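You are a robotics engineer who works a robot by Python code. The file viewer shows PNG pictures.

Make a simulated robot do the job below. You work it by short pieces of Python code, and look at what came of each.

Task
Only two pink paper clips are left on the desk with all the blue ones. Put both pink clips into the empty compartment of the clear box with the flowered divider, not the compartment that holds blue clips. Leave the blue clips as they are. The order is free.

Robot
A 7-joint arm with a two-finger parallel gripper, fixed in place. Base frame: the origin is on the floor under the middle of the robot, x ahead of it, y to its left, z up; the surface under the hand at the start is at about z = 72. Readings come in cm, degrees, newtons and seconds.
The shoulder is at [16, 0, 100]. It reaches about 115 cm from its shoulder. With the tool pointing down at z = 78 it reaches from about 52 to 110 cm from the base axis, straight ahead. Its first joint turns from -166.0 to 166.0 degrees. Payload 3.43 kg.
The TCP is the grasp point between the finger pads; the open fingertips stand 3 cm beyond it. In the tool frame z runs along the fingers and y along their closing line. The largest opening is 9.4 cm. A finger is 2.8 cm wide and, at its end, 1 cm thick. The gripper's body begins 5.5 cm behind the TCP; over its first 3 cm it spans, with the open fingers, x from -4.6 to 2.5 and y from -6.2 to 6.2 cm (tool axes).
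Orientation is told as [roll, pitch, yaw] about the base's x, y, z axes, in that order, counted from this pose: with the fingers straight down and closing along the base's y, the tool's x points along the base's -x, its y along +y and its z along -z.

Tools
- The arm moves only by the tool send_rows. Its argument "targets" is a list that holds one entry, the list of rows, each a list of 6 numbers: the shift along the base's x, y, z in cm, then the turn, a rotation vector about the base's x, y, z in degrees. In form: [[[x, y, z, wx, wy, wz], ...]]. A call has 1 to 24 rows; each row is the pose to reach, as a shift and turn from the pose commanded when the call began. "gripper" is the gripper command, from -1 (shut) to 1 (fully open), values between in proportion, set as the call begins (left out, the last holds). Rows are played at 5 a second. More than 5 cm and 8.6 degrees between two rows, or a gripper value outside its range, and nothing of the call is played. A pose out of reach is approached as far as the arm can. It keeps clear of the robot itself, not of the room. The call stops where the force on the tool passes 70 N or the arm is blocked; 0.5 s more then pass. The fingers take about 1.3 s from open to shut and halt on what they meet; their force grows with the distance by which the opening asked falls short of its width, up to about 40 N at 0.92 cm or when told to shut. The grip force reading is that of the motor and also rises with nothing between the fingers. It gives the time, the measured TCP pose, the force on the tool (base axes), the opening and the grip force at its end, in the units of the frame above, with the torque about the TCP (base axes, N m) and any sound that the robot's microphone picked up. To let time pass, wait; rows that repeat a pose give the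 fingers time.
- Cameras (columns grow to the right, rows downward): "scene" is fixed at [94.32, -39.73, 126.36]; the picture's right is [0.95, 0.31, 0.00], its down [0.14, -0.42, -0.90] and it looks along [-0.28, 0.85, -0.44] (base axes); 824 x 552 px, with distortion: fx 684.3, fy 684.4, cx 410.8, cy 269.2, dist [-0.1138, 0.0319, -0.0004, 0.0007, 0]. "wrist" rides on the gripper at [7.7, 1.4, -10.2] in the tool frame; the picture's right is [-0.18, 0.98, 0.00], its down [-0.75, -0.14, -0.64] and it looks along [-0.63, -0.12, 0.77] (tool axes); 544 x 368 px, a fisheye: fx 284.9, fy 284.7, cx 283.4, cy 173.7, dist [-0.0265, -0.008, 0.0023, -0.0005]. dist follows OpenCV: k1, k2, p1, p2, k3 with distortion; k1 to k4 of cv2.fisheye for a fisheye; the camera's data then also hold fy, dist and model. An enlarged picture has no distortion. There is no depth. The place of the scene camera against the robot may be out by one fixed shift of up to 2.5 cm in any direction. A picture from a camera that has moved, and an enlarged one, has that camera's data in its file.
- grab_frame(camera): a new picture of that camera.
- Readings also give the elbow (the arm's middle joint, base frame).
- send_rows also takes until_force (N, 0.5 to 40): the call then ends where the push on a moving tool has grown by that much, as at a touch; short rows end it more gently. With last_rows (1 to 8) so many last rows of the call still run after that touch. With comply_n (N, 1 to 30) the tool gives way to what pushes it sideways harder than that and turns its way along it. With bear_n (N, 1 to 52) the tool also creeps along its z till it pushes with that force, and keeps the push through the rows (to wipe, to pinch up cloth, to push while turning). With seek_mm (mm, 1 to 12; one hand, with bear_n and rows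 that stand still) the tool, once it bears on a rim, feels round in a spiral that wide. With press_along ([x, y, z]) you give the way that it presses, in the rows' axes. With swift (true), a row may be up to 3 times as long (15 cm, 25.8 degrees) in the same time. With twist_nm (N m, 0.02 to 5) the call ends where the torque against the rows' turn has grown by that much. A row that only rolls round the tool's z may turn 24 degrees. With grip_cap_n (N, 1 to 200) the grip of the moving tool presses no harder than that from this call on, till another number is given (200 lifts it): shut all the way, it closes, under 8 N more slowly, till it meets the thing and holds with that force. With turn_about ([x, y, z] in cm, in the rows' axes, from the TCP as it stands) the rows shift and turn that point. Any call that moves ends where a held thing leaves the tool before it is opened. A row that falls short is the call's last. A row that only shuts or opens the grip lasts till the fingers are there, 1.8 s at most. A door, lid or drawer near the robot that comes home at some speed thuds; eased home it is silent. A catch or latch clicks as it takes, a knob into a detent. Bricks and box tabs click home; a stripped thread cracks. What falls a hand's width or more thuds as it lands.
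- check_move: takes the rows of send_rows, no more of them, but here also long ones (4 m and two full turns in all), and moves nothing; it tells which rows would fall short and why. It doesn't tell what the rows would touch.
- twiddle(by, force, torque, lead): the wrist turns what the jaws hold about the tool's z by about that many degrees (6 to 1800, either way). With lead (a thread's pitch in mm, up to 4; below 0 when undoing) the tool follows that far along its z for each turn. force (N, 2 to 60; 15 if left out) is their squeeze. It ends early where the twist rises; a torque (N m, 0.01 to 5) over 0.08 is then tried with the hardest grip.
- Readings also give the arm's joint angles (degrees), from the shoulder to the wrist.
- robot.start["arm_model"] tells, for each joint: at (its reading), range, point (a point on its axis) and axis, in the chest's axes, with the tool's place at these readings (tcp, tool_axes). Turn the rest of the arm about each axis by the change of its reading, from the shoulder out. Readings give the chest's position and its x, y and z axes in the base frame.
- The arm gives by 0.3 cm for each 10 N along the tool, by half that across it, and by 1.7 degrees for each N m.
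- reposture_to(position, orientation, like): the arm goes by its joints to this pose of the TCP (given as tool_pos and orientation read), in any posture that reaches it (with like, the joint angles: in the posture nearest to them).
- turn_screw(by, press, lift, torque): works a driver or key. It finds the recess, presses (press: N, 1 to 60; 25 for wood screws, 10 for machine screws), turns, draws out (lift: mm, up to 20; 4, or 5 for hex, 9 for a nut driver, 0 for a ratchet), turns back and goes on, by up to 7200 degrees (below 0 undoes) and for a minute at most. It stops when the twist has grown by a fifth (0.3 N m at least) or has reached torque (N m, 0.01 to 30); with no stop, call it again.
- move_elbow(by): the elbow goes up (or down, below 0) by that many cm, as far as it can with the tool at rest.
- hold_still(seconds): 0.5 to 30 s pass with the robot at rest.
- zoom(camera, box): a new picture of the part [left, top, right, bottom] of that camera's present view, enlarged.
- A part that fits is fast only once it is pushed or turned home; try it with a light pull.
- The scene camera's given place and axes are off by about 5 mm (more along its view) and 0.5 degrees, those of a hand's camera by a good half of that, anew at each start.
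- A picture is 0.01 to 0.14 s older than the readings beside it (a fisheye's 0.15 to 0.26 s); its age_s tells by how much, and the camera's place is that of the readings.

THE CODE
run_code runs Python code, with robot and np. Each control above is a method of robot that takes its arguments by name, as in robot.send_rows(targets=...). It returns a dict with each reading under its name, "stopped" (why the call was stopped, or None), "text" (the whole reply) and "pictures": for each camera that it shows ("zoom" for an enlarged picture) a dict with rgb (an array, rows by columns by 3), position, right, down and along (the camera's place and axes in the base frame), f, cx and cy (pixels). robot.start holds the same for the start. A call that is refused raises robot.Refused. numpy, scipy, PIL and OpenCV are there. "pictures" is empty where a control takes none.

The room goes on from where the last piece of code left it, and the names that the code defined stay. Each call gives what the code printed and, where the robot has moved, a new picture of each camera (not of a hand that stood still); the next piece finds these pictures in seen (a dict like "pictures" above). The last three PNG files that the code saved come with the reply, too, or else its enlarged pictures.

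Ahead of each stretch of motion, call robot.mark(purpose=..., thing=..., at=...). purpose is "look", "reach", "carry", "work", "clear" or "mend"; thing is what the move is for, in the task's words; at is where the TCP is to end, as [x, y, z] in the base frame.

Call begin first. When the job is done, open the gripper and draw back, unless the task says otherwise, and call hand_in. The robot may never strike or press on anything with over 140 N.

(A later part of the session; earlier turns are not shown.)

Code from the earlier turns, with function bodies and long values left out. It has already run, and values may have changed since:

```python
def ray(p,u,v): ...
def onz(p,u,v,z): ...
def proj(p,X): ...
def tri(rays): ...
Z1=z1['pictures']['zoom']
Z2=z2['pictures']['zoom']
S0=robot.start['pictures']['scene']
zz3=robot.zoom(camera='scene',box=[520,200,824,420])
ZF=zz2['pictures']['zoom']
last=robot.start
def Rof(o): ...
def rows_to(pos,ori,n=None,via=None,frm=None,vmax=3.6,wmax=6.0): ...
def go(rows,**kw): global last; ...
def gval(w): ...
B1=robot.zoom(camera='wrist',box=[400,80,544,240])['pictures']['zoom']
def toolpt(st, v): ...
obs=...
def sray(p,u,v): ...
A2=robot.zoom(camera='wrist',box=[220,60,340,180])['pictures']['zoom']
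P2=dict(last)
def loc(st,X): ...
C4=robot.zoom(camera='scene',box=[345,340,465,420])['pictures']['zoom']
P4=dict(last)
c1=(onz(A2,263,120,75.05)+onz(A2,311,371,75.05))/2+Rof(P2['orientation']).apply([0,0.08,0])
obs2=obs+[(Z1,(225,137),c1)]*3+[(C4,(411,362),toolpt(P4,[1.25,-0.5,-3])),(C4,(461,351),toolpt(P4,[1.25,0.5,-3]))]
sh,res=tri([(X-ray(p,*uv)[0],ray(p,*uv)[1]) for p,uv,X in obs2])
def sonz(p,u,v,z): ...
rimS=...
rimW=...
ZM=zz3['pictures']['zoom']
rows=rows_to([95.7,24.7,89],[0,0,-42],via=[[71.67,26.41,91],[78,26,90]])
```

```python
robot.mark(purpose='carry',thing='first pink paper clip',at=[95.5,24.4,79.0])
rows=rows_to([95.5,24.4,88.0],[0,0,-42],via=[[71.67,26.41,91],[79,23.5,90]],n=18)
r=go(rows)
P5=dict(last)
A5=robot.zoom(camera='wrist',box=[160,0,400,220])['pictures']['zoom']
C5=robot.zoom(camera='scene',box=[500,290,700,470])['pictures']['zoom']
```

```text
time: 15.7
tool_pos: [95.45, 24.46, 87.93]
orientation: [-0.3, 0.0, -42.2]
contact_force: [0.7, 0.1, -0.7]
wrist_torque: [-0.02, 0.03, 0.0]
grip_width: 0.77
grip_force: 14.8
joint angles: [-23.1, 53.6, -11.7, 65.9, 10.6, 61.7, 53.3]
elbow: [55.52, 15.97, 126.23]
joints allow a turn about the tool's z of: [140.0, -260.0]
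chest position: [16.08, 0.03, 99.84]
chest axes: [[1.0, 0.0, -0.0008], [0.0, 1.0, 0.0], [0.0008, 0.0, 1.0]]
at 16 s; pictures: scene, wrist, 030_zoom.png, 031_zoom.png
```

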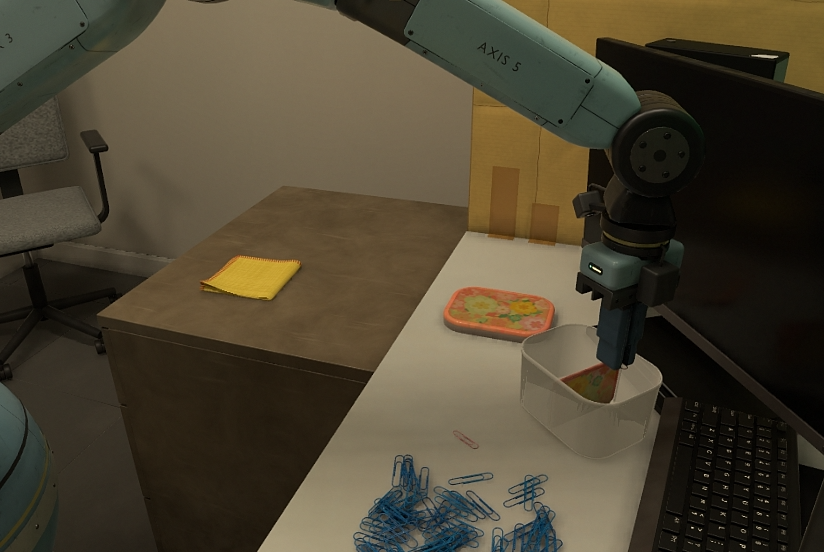

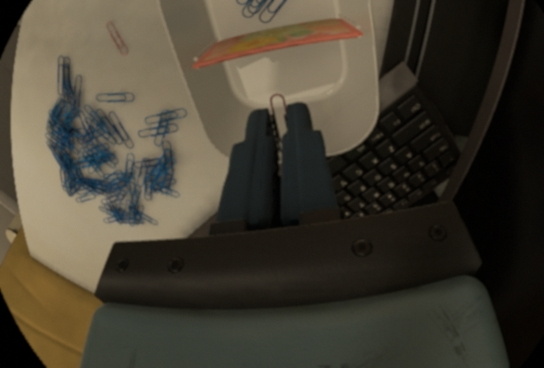

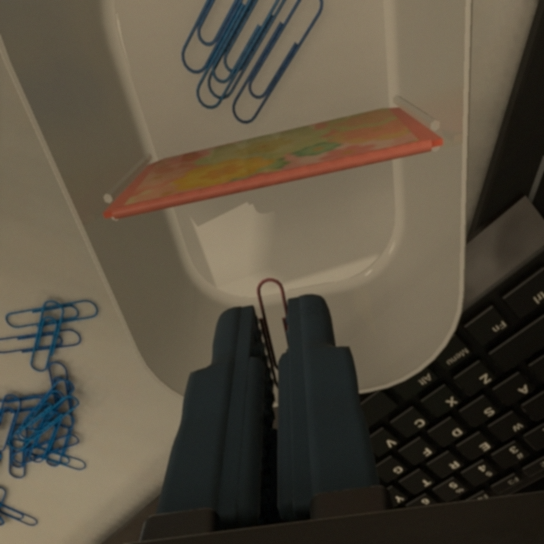

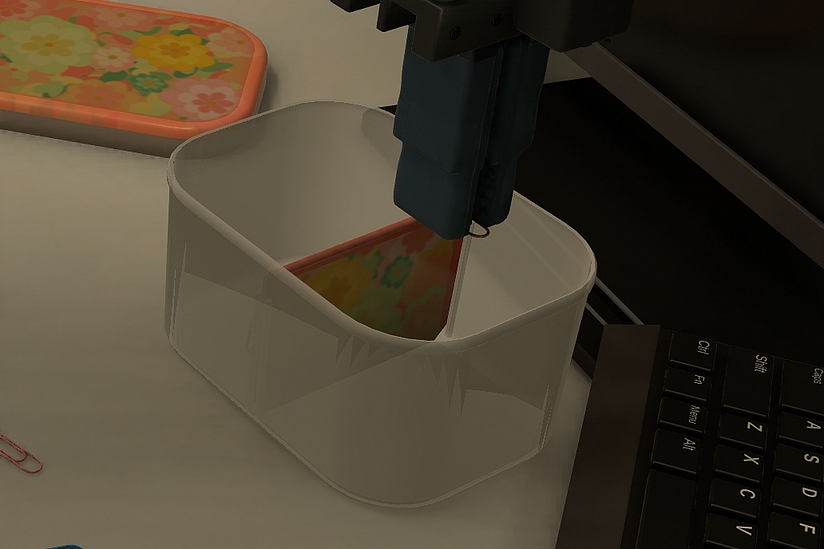

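```python
print('div top',[loc(P5,onz(A5,*q,81.6)) for q in ((106,217),(442,146))])
print('div bot',[loc(P5,onz(A5,*q,75.3)) for q in ((157,160),(395,108))])
print('floor',[loc(P5,onz(A5,*q,75.3)) for q in ((175,215),(200,280),(230,302),(330,290),(370,275),(395,230),(392,170))])
print('rim',[loc(P5,onz(A5,*q,82.3)) for q in ((100,280),(180,395),(365,390),(440,352),(465,290),(467,150))])
print(tri([ray(A5,442,144),ray(B1,352,293),sray(Z2,494,157)]))
D5=robot.zoom(camera='wrist',box=[80,5,160,75])['pictures']['zoom']
```

```text
div top [array([-3.44, -5.06, -6.36]), array([-3.52,  5.44, -6.3 ])]
div bot [array([ -3.62,  -4.53, -12.65]), array([ -3.65,   5.15, -12.6 ])]
floor [array([ -1.38,  -4.5 , -12.65]), array([  1.71,  -4.28, -12.65]), array([  3.08,  -3.16, -12.65]), array([  3.35,   1.74, -12.62]), array([  2.94,   3.68, -12.61]), array([  1.05,   4.94, -12.6 ]), array([ -1.45,   4.93, -12.6 ])]
rim [array([-1.74, -5.8 , -5.66]), array([ 3.29, -4.66, -5.65]), array([ 4.36,  2.46, -5.62]), array([ 3.14,  5.29, -5.6 ]), array([ 0.84,  6.09, -5.6 ]), array([-3.46,  5.97, -5.6 ])]
(array([96.41, 30.92, 81.57]), [0.05521949753667618, 0.24983546589417766, 0.2520497865675016])
at 16 s; pictures: 033_zoom.png
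```

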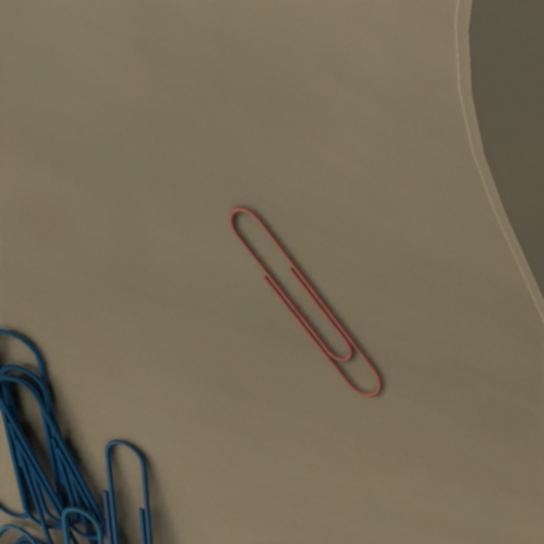

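```python
a,b=onz(D5,235,209,75.05),onz(D5,378,395,75.05);d=b-a
print('clip2',(a+b)/2,np.linalg.norm(d),np.degrees(np.arctan2(d[1],d[0])))
drop1=toolpt(P5,[0,1.1,0]);drop1[2]=78.8
robot.mark(purpose='carry',thing='first pink paper clip',at=[float(x) for x in drop1])
r=go(rows_to(drop1,[0,0,-42.5],n=8))
if r['stopped'] is None and np.linalg.norm(r['contact_force'])<3:
    robot.mark(purpose='clear',thing='first pink paper clip',at=[float(x) for x in drop1])
    r=go([[0]*6],gripper=gval(2.2))
A6=robot.zoom(camera='wrist',box=[200,50,360,200])['pictures']['zoom']
```

```text
clip2 [80.79 18.72 75.05] 3.8580850172020584 -30.47858007554751
time: 17.7
tool_pos: [96.23, 25.28, 78.83]
orientation: [0.1, -0.1, -42.3]
contact_force: [0.7, -0.7, -0.2]
wrist_torque: [-0.01, -0.03, 0.0]
grip_width: 0.77
grip_force: 14.9
joint angles: [-23.0, 60.4, -10.8, 64.9, 11.4, 55.5, 53.4]
elbow: [58.14, 17.03, 120.99]
joints allow a turn about the tool's z of: [140.0, -260.0]
chest position: [16.08, 0.04, 99.84]
chest axes: [[1.0, 0.0, -0.0008], [0.0, 1.0, 0.0], [0.0008, 0.0, 1.0]]
time: 18.2
tool_pos: [96.19, 25.26, 78.87]
orientation: [0.1, -0.1, -42.3]
contact_force: [-0.4, -0.5, -0.1]
mean force: [0.23, 0.38, -0.14]
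wrist_torque: [-0.03, 0.02, -0.02]
grip_width: 2.19
grip_force: 0.1
joint angles: [-23.0, 60.3, -10.8, 65.0, 11.4, 55.5, 53.4]
elbow: [58.14, 17.03, 120.99]
joints allow a turn about the tool's z of: [140.0, -260.0]
chest position: [16.08, 0.04, 99.84]
chest axes: [[1.0, 0.0, -0.0008], [0.0, 1.0, 0.0], [0.0008, 0.0, 1.0]]
at 18 s; pictures: scene, wrist, 036_zoom.png
```

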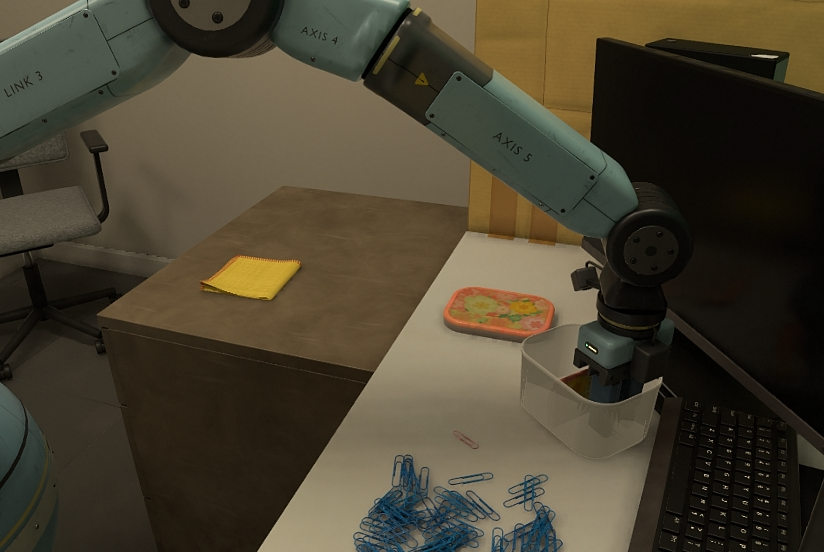

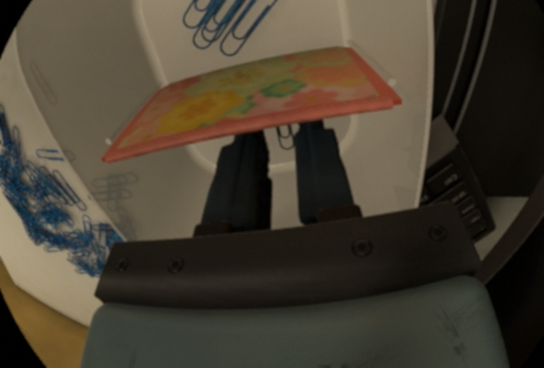

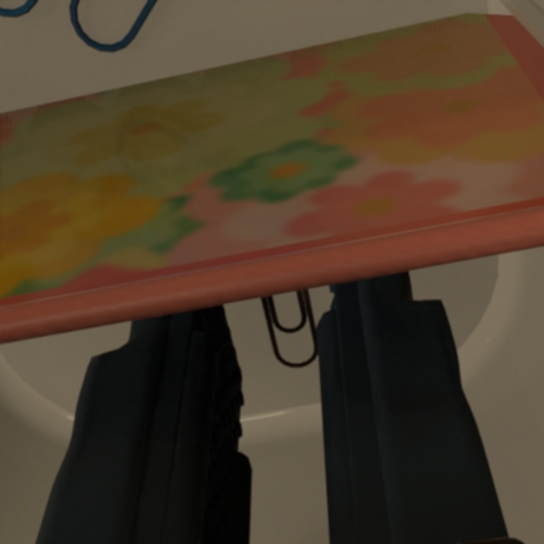

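```python
p=last['tool_pos'];c2=[80.95,18.8]
rows=rows_to([*c2,79.5],[0,0,-30.6],via=[[p[0],p[1],90],[p[0],p[1],93],[83,19.7,91],[*c2,89]],n=20)
ok=True
for q in np.array(rows)[:,:3]+p:
    l=loc(P5,q);tip=q[2]-3
    inside=abs(l[0])<1.2 and -2.2<l[1]<2.4; outside=l[1]<-10.5
    good=tip>83.5 or inside or outside;ok&=good
    print(l[:2],round(tip,1),good)
if ok:
    robot.mark(purpose='reach',thing='second pink paper clip',at=[*c2,78.0])
    r=go(rows)
    P7=dict(last)
    A7=robot.zoom(camera='wrist',box=[220,60,340,180])['pictures']['zoom']
    C7=robot.zoom(camera='scene',box=[405,390,525,470])['pictures']['zoom']
```

```text
[0.01 1.14] 76.1 True
[0.01 1.13] 76.8 True
[0.01 1.12] 77.8 True
[-0.01  1.08] 79.2 True
[-0.05  0.98] 80.9 True
[-0.18  0.68] 82.8 True
[-0.52 -0.04] 84.8 True
[-1.18 -1.48] 86.4 True
[-2.11 -3.48] 87.3 True
[-3.12 -5.67] 87.4 True
[-4.12 -7.84] 87.1 True
[-5.06 -9.85] 86.2 True
[ -5.84 -11.54] 84.9 True
[ -6.4  -12.75] 83.3 True
[ -6.72 -13.43] 81.5 True
[ -6.86 -13.74] 79.9 True
[ -6.92 -13.85] 78.5 True
[ -6.94 -13.88] 77.4 True
[ -6.94 -13.89] 76.7 True
[ -6.94 -13.89] 76.5 True
time: 22.6
tool_pos: [81.03, 18.66, 79.47]
orientation: [-0.1, 0.2, -31.1]
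contact_force: [-0.4, -0.7, 0.1]
wrist_torque: [0.0, -0.01, -0.04]
grip_width: 2.19
grip_force: 0.1
joint angles: [-21.6, 44.2, -7.7, 99.1, 9.0, 37.5, 40.0]
elbow: [51.27, 13.53, 132.57]
joints allow a turn about the tool's z of: [170.0, -270.0]
chest position: [16.07, 0.03, 99.84]
chest axes: [[1.0, 0.0, -0.0007], [0.0, 1.0, 0.0], [0.0007, 0.0, 1.0]]
at 23 s; pictures: scene, wrist, 039_zoom.png, 040_zoom.png
```

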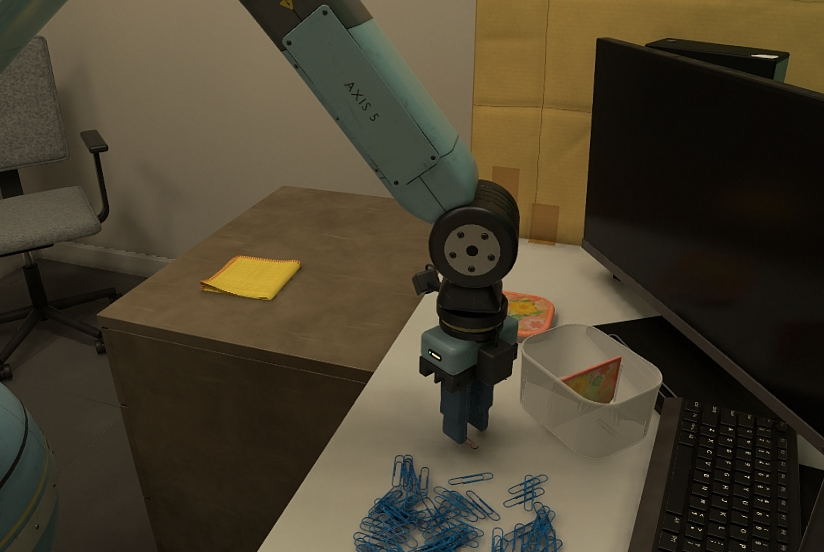

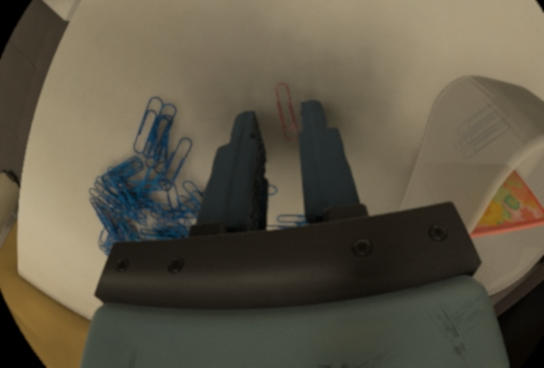

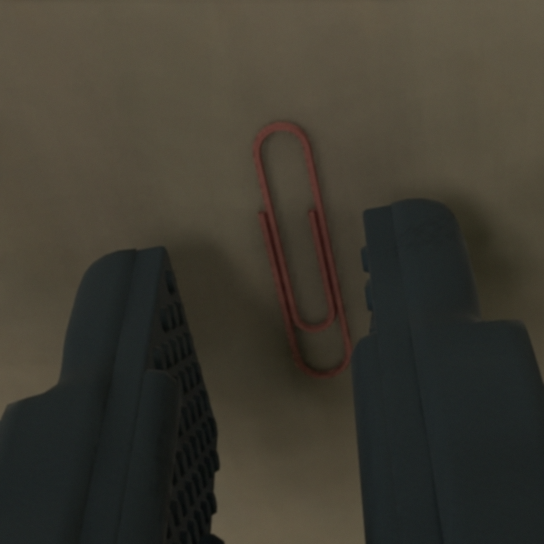

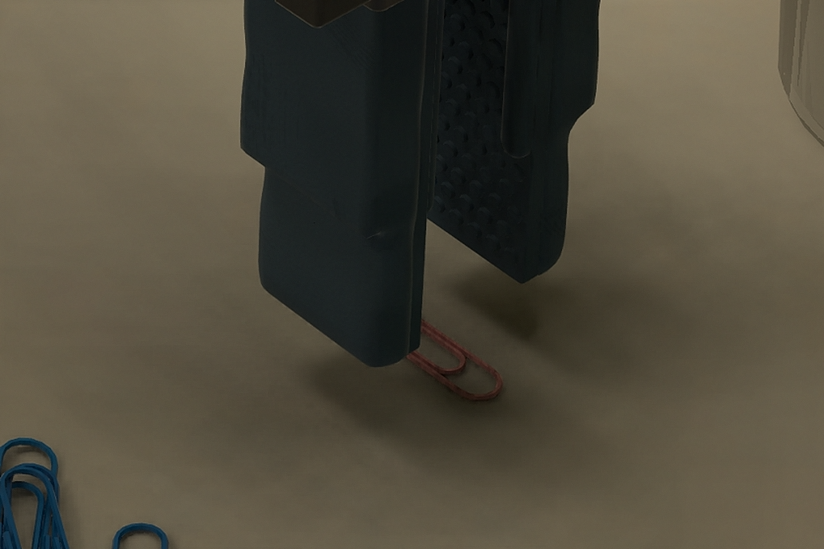

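```python
a,b=onz(A7,279,122,75.05),onz(A7,327,377,75.05);d=b-a
cc=(a+b)/2+Rof(P7['orientation']).apply([0,0.08,0])
print(cc,loc(P7,cc),np.linalg.norm(d),np.degrees(np.arctan2(d[1],d[0])))
e=(cc-P7['tool_pos'])[:2]*0.8;print(e)
assert np.linalg.norm(e)<0.6
dzs=[-0.35,-0.7,-0.95]+list(-0.95-0.12*np.arange(1,11))
rows=[[float(e[0]*min(1,(i+1)/3)),float(e[1]*min(1,(i+1)/3)),float(dz),0,0,0] for i,dz in enumerate(dzs)]
r=go(rows,until_force=3)
A8=robot.zoom(camera='wrist',box=[220,70,340,190])['pictures']['zoom']
C8=robot.zoom(camera='scene',box=[405,390,525,470])['pictures']['zoom']
```

```text
[81.08 19.06 75.05] [-0.15  0.37 -4.42] 3.8541514723628945 -31.440602540006562
[0.04 0.32]
time: 25.0
tool_pos: [80.99, 18.95, 77.98]
orientation: [-0.1, 0.2, -31.1]
contact_force: [-0.6, 0.6, 0.5]
wrist_torque: [0.02, -0.01, -0.04]
grip_width: 2.19
grip_force: 0.2
joint angles: [-21.7, 45.5, -7.5, 99.0, 9.2, 36.3, 40.1]
elbow: [52.19, 13.61, 131.82]
joints allow a turn about the tool's z of: [170.0, -270.0]
chest position: [16.07, 0.04, 99.84]
chest axes: [[1.0, 0.0, -0.0007], [0.0, 1.0, 0.0], [0.0007, 0.0, 1.0]]
stopped in row 10: the force on the tool changed by as much as was asked; the commanded pose now lies on the row's line, as far along as the tool got
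at 25 s; pictures: scene, wrist, 043_zoom.png, 044_zoom.png
```

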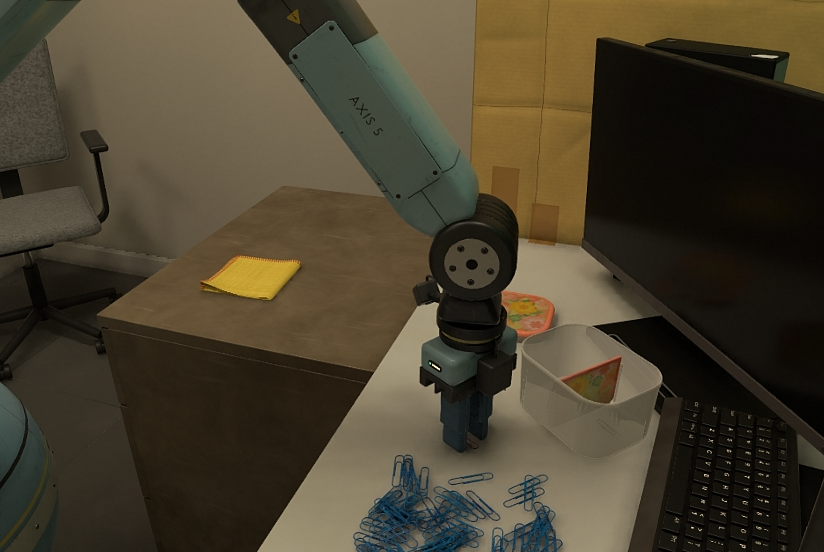

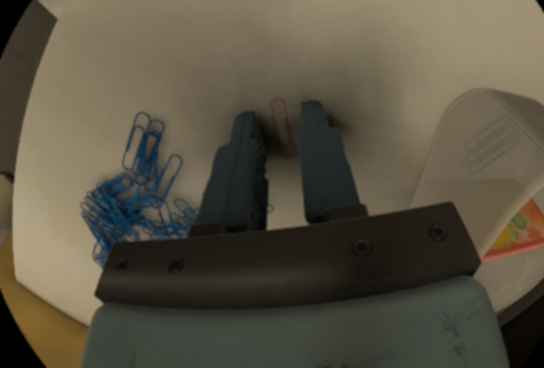

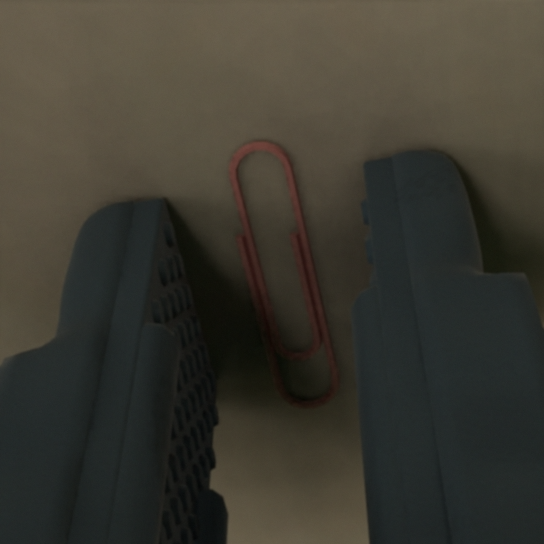

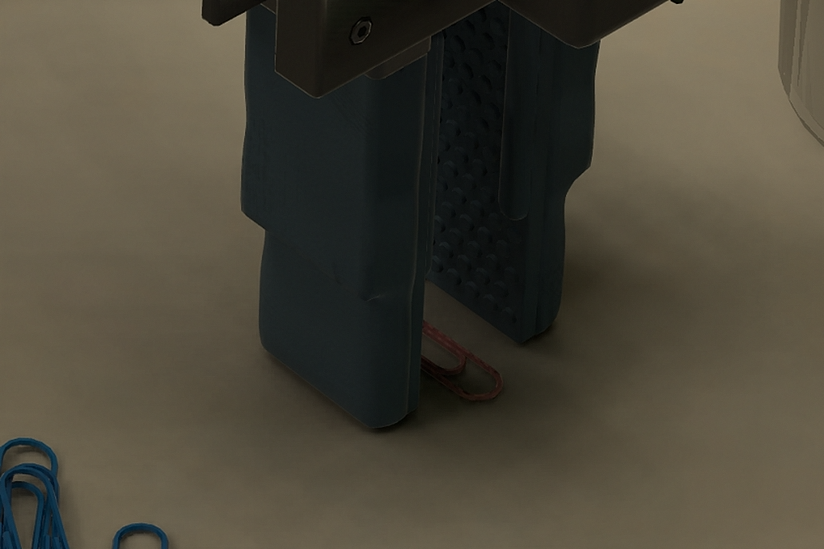

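```python
r=go([[0,0,0,0,0,0]],gripper=-1,grip_cap_n=10)
A9=robot.zoom(camera='wrist',box=[220,70,340,190])['pictures']['zoom']
C9=robot.zoom(camera='scene',box=[405,390,525,470])['pictures']['zoom']
p=last['tool_pos'];drop2=toolpt(P5,[0,-0.9,0]);drop2[2]=78.9
rows=rows_to(drop2,[0,0,-42.5],via=[[p[0],p[1],89],[p[0]+1,p[1]+0.4,92],[drop2[0],drop2[1],93],[drop2[0],drop2[1],91]],n=24)
for q in np.array(rows)[:,:3]+p:
    l=loc(P5,q);tip=q[2]-3
    print(l[:2],round(tip,1),tip>83.5 or (abs(l[0])<1.0 and -2.2<l[1]<2.4) or l[1]<-10.5)
```

```text
time: 26.4
tool_pos: [80.98, 18.91, 77.98]
orientation: [-0.1, 0.3, -30.8]
contact_force: [-0.7, 0.4, -0.4]
mean force: [-0.12, 0.07, 0.71]
wrist_torque: [0.03, 0.03, -0.01]
grip_width: 0.79
grip_force: 19.0
joint angles: [-21.6, 45.5, -7.4, 99.0, 9.2, 36.4, 39.7]
elbow: [51.95, 13.59, 131.83]
joints allow a turn about the tool's z of: [170.0, -270.0]
chest position: [16.07, 0.03, 99.84]
chest axes: [[1.0, 0.0, -0.0007], [0.0, 1.0, 0.0], [0.0007, 0.0, 1.0]]
[ -6.99 -13.78] 75.1 True
[ -6.99 -13.78] 75.6 True
[ -6.99 -13.78] 76.4 True
[ -6.97 -13.76] 77.4 True
[ -6.94 -13.71] 78.7 True
[ -6.87 -13.58] 80.2 True
[ -6.72 -13.31] 81.8 True
[ -6.44 -12.79] 83.4 True
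[ -5.97 -11.91] 85.0 True
[ -5.28 -10.64] 86.4 True
[-4.42 -9.06] 87.3 True
[-3.47 -7.3 ] 87.8 True
[-2.48 -5.49] 87.8 True
[-1.55 -3.77] 87.3 True
[-0.81 -2.4 ] 86.1 True
[-0.37 -1.58] 84.4 True
[-0.15 -1.17] 82.7 True
[-0.06 -0.99] 81.1 True
[-0.02 -0.91] 79.6 True
[-0.01 -0.87] 78.4 True
[-0.   -0.86] 77.3 True
[-0.   -0.86] 76.6 True
[-0.   -0.85] 76.1 True
[-0.   -0.85] 75.9 True
at 26 s; pictures: scene, wrist, 047_zoom.png, 048_zoom.png
```

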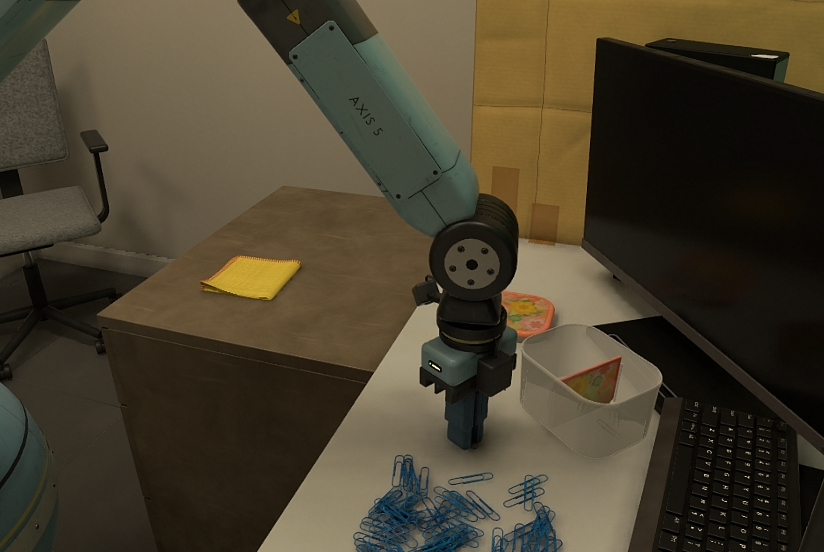

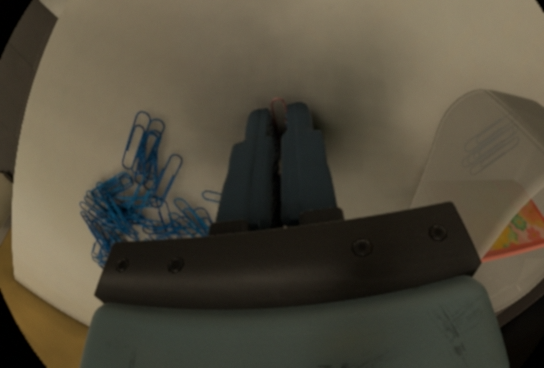

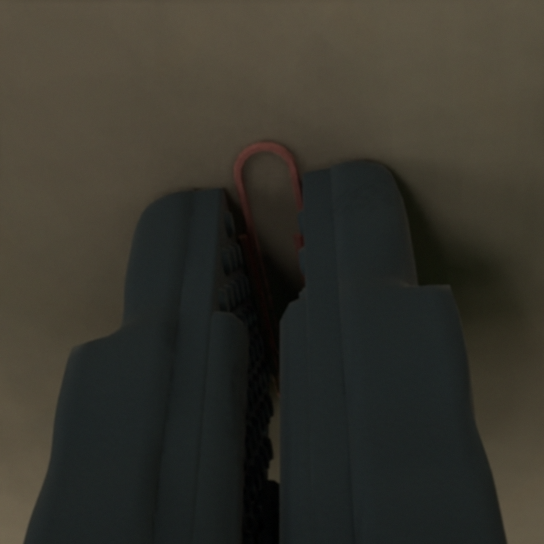

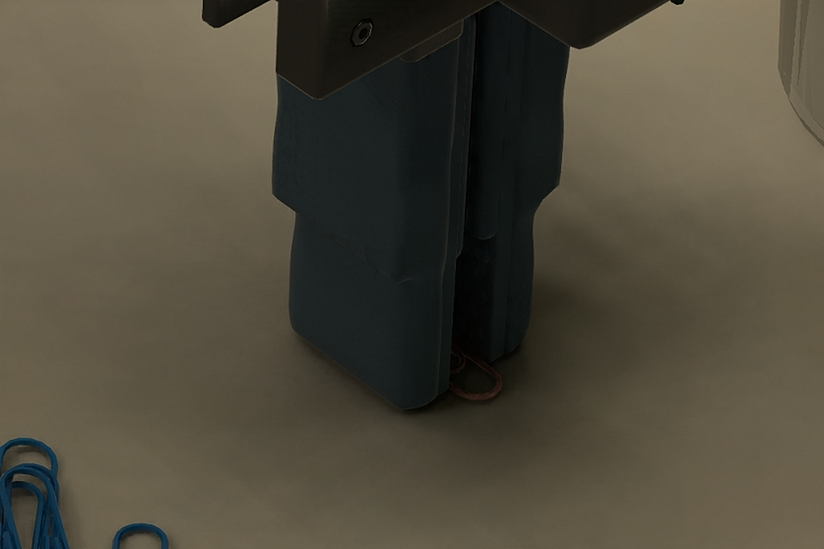

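```python
robot.mark(purpose='carry',thing='second pink paper clip',at=[float(x) for x in drop2])
r=go(rows)
if r['stopped'] is None and np.linalg.norm(r['contact_force'])<3 and r['grip_width']>0.6:
    robot.mark(purpose='clear',thing='second pink paper clip',at=[float(x) for x in drop2])
    r=go([[0]*6],gripper=gval(2.2))
A10=robot.zoom(camera='wrist',box=[200,50,360,200])['pictures']['zoom']
```

```text
time: 31.5
tool_pos: [94.81, 23.89, 78.83]
orientation: [0.1, -0.3, -42.2]
contact_force: [-1.6, 0.2, -0.6]
wrist_torque: [0.02, 0.0, -0.04]
grip_width: 0.79
grip_force: 19.1
joint angles: [-22.6, 58.3, -10.7, 69.2, 11.1, 53.1, 52.7]
elbow: [57.59, 16.35, 122.56]
joints allow a turn about the tool's z of: [140.0, -260.0]
chest position: [16.09, 0.04, 99.84]
chest axes: [[1.0, 0.0, -0.0009], [0.0, 1.0, 0.0], [0.0009, 0.0, 1.0]]
time: 32.0
tool_pos: [94.77, 23.86, 78.86]
orientation: [0.1, -0.2, -42.2]
contact_force: [0.2, -0.5, 0.0]
mean force: [0.13, -0.29, -0.07]
wrist_torque: [-0.01, -0.02, -0.02]
grip_width: 2.18
grip_force: 0.1
joint angles: [-22.6, 58.3, -10.6, 69.3, 11.1, 53.2, 52.6]
elbow: [57.59, 16.35, 122.56]
joints allow a turn about the tool's z of: [140.0, -260.0]
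chest position: [16.08, 0.04, 99.84]
chest axes: [[1.0, 0.0, -0.0008], [0.0, 1.0, 0.0], [0.0008, 0.0, 1.0]]
at 32 s; pictures: scene, wrist, 052_zoom.png
```

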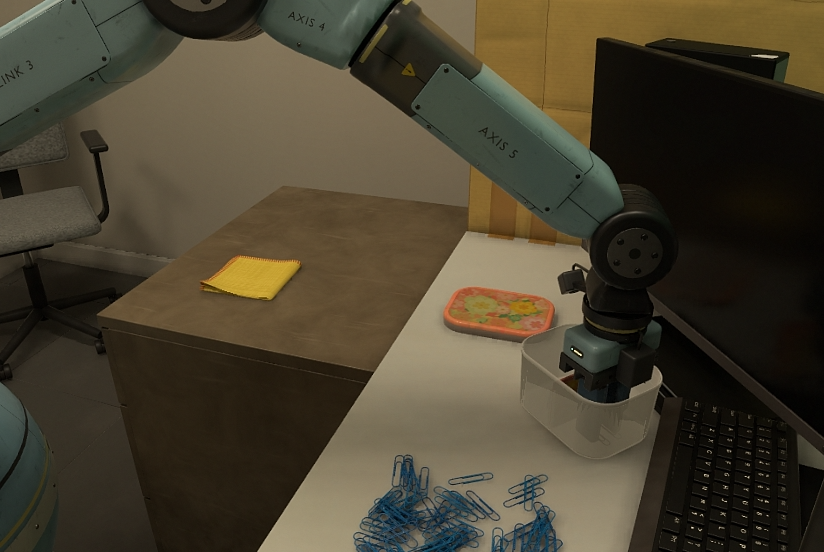

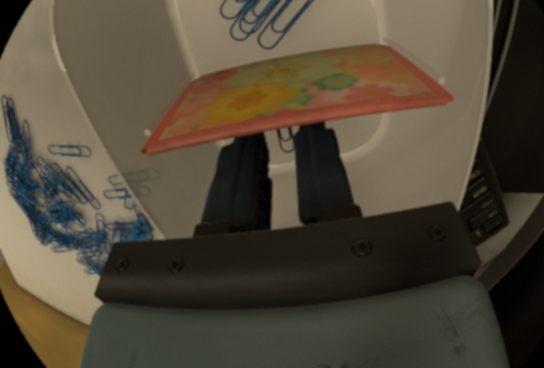

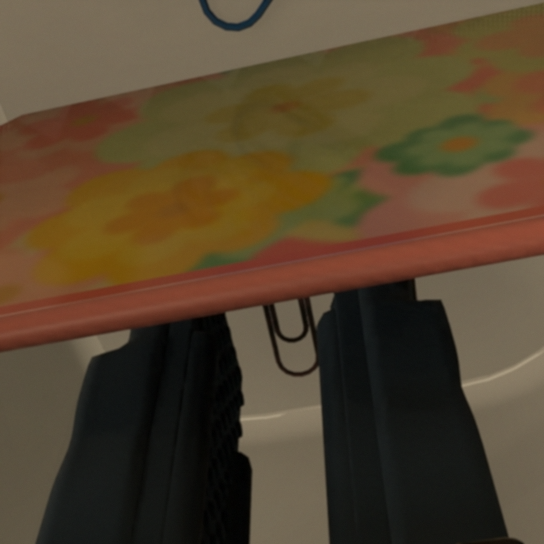

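```python
p=last['tool_pos'];end=[p[0]-4.5,p[1]-2.5,98.0]
robot.mark(purpose='clear',thing='clear box',at=end)
r=go(rows_to([p[0],p[1],88.0],last['orientation'],n=6))
A11=robot.zoom(camera='wrist',box=[200,0,380,140])['pictures']['zoom']
r=go(rows_to(end,last['orientation'],n=7),gripper=1)
A12=robot.zoom(camera='wrist',box=[240,0,420,140])['pictures']['zoom']
C12=robot.zoom(camera='scene',box=[330,420,590,552])['pictures']['zoom']
```

```text
time: 33.6
tool_pos: [94.79, 24.0, 88.06]
orientation: [0.1, -0.2, -42.2]
contact_force: [0.5, -0.3, -0.8]
wrist_torque: [0.03, 0.01, -0.01]
grip_width: 2.18
grip_force: 0.1
joint angles: [-23.0, 52.5, -11.4, 68.2, 10.2, 60.1, 53.2]
elbow: [55.07, 16.18, 127.18]
joints allow a turn about the tool's z of: [140.0, -260.0]
chest position: [16.08, 0.04, 99.84]
chest axes: [[1.0, 0.0, -0.0008], [0.0, 1.0, -0.0001], [0.0008, 0.0001, 1.0]]
time: 35.5
tool_pos: [90.28, 21.2, 97.93]
orientation: [0.1, -0.2, -42.3]
contact_force: [-0.6, 0.9, -0.6]
wrist_torque: [-0.01, -0.01, 0.02]
grip_width: 9.41
grip_force: 0.1
joint angles: [-23.3, 41.4, -12.3, 76.1, 8.9, 63.2, 52.4]
elbow: [49.67, 13.49, 134.55]
joints allow a turn about the tool's z of: [140.0, -260.0]
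chest position: [16.08, 0.03, 99.84]
chest axes: [[1.0, 0.0, -0.0008], [0.0, 1.0, 0.0], [0.0008, 0.0, 1.0]]
at 35 s; pictures: scene, wrist, 055_zoom.png, 057_zoom.png, 058_zoom.png
```

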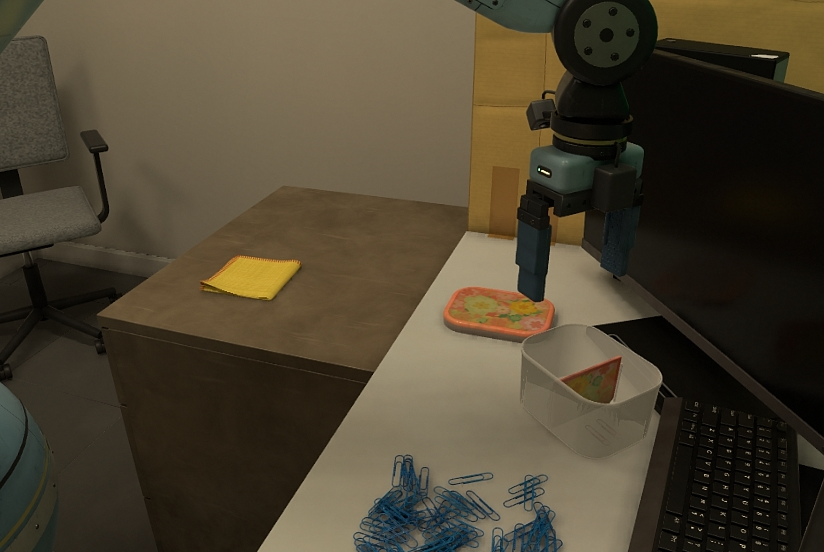

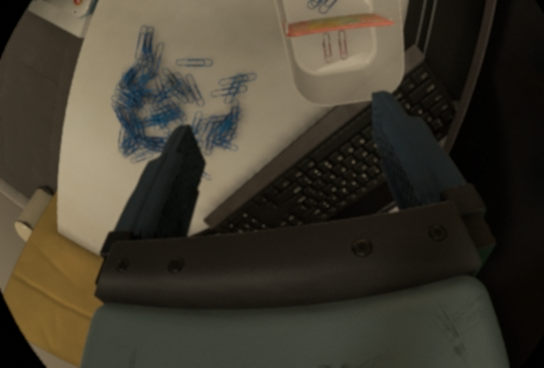

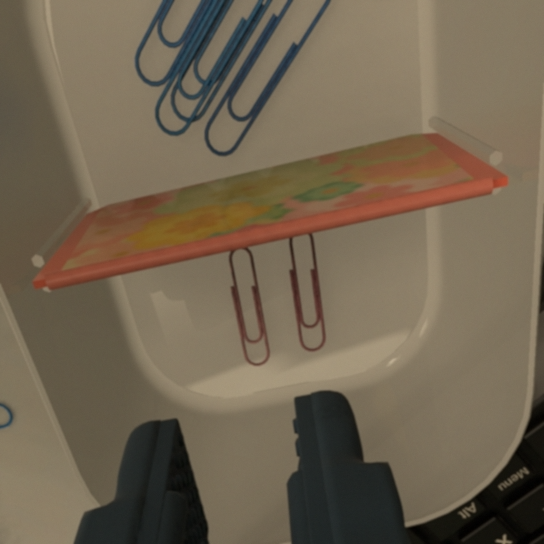

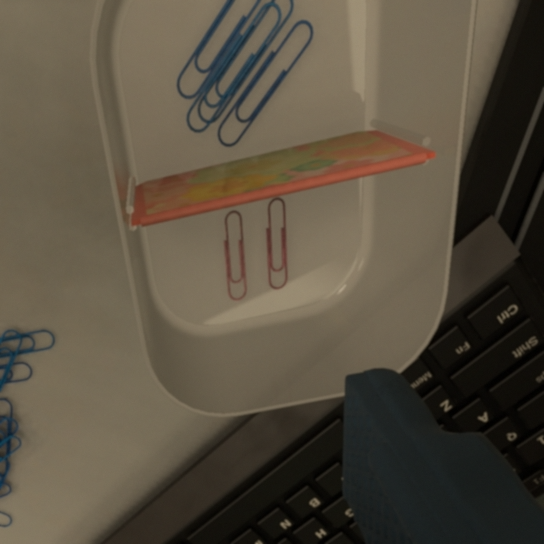

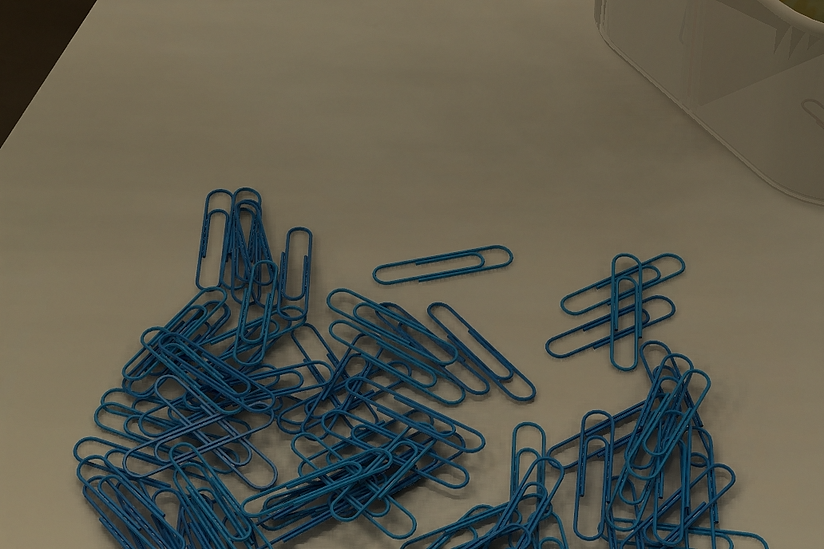

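Request:
hand_in()

```text
Handed in.
```

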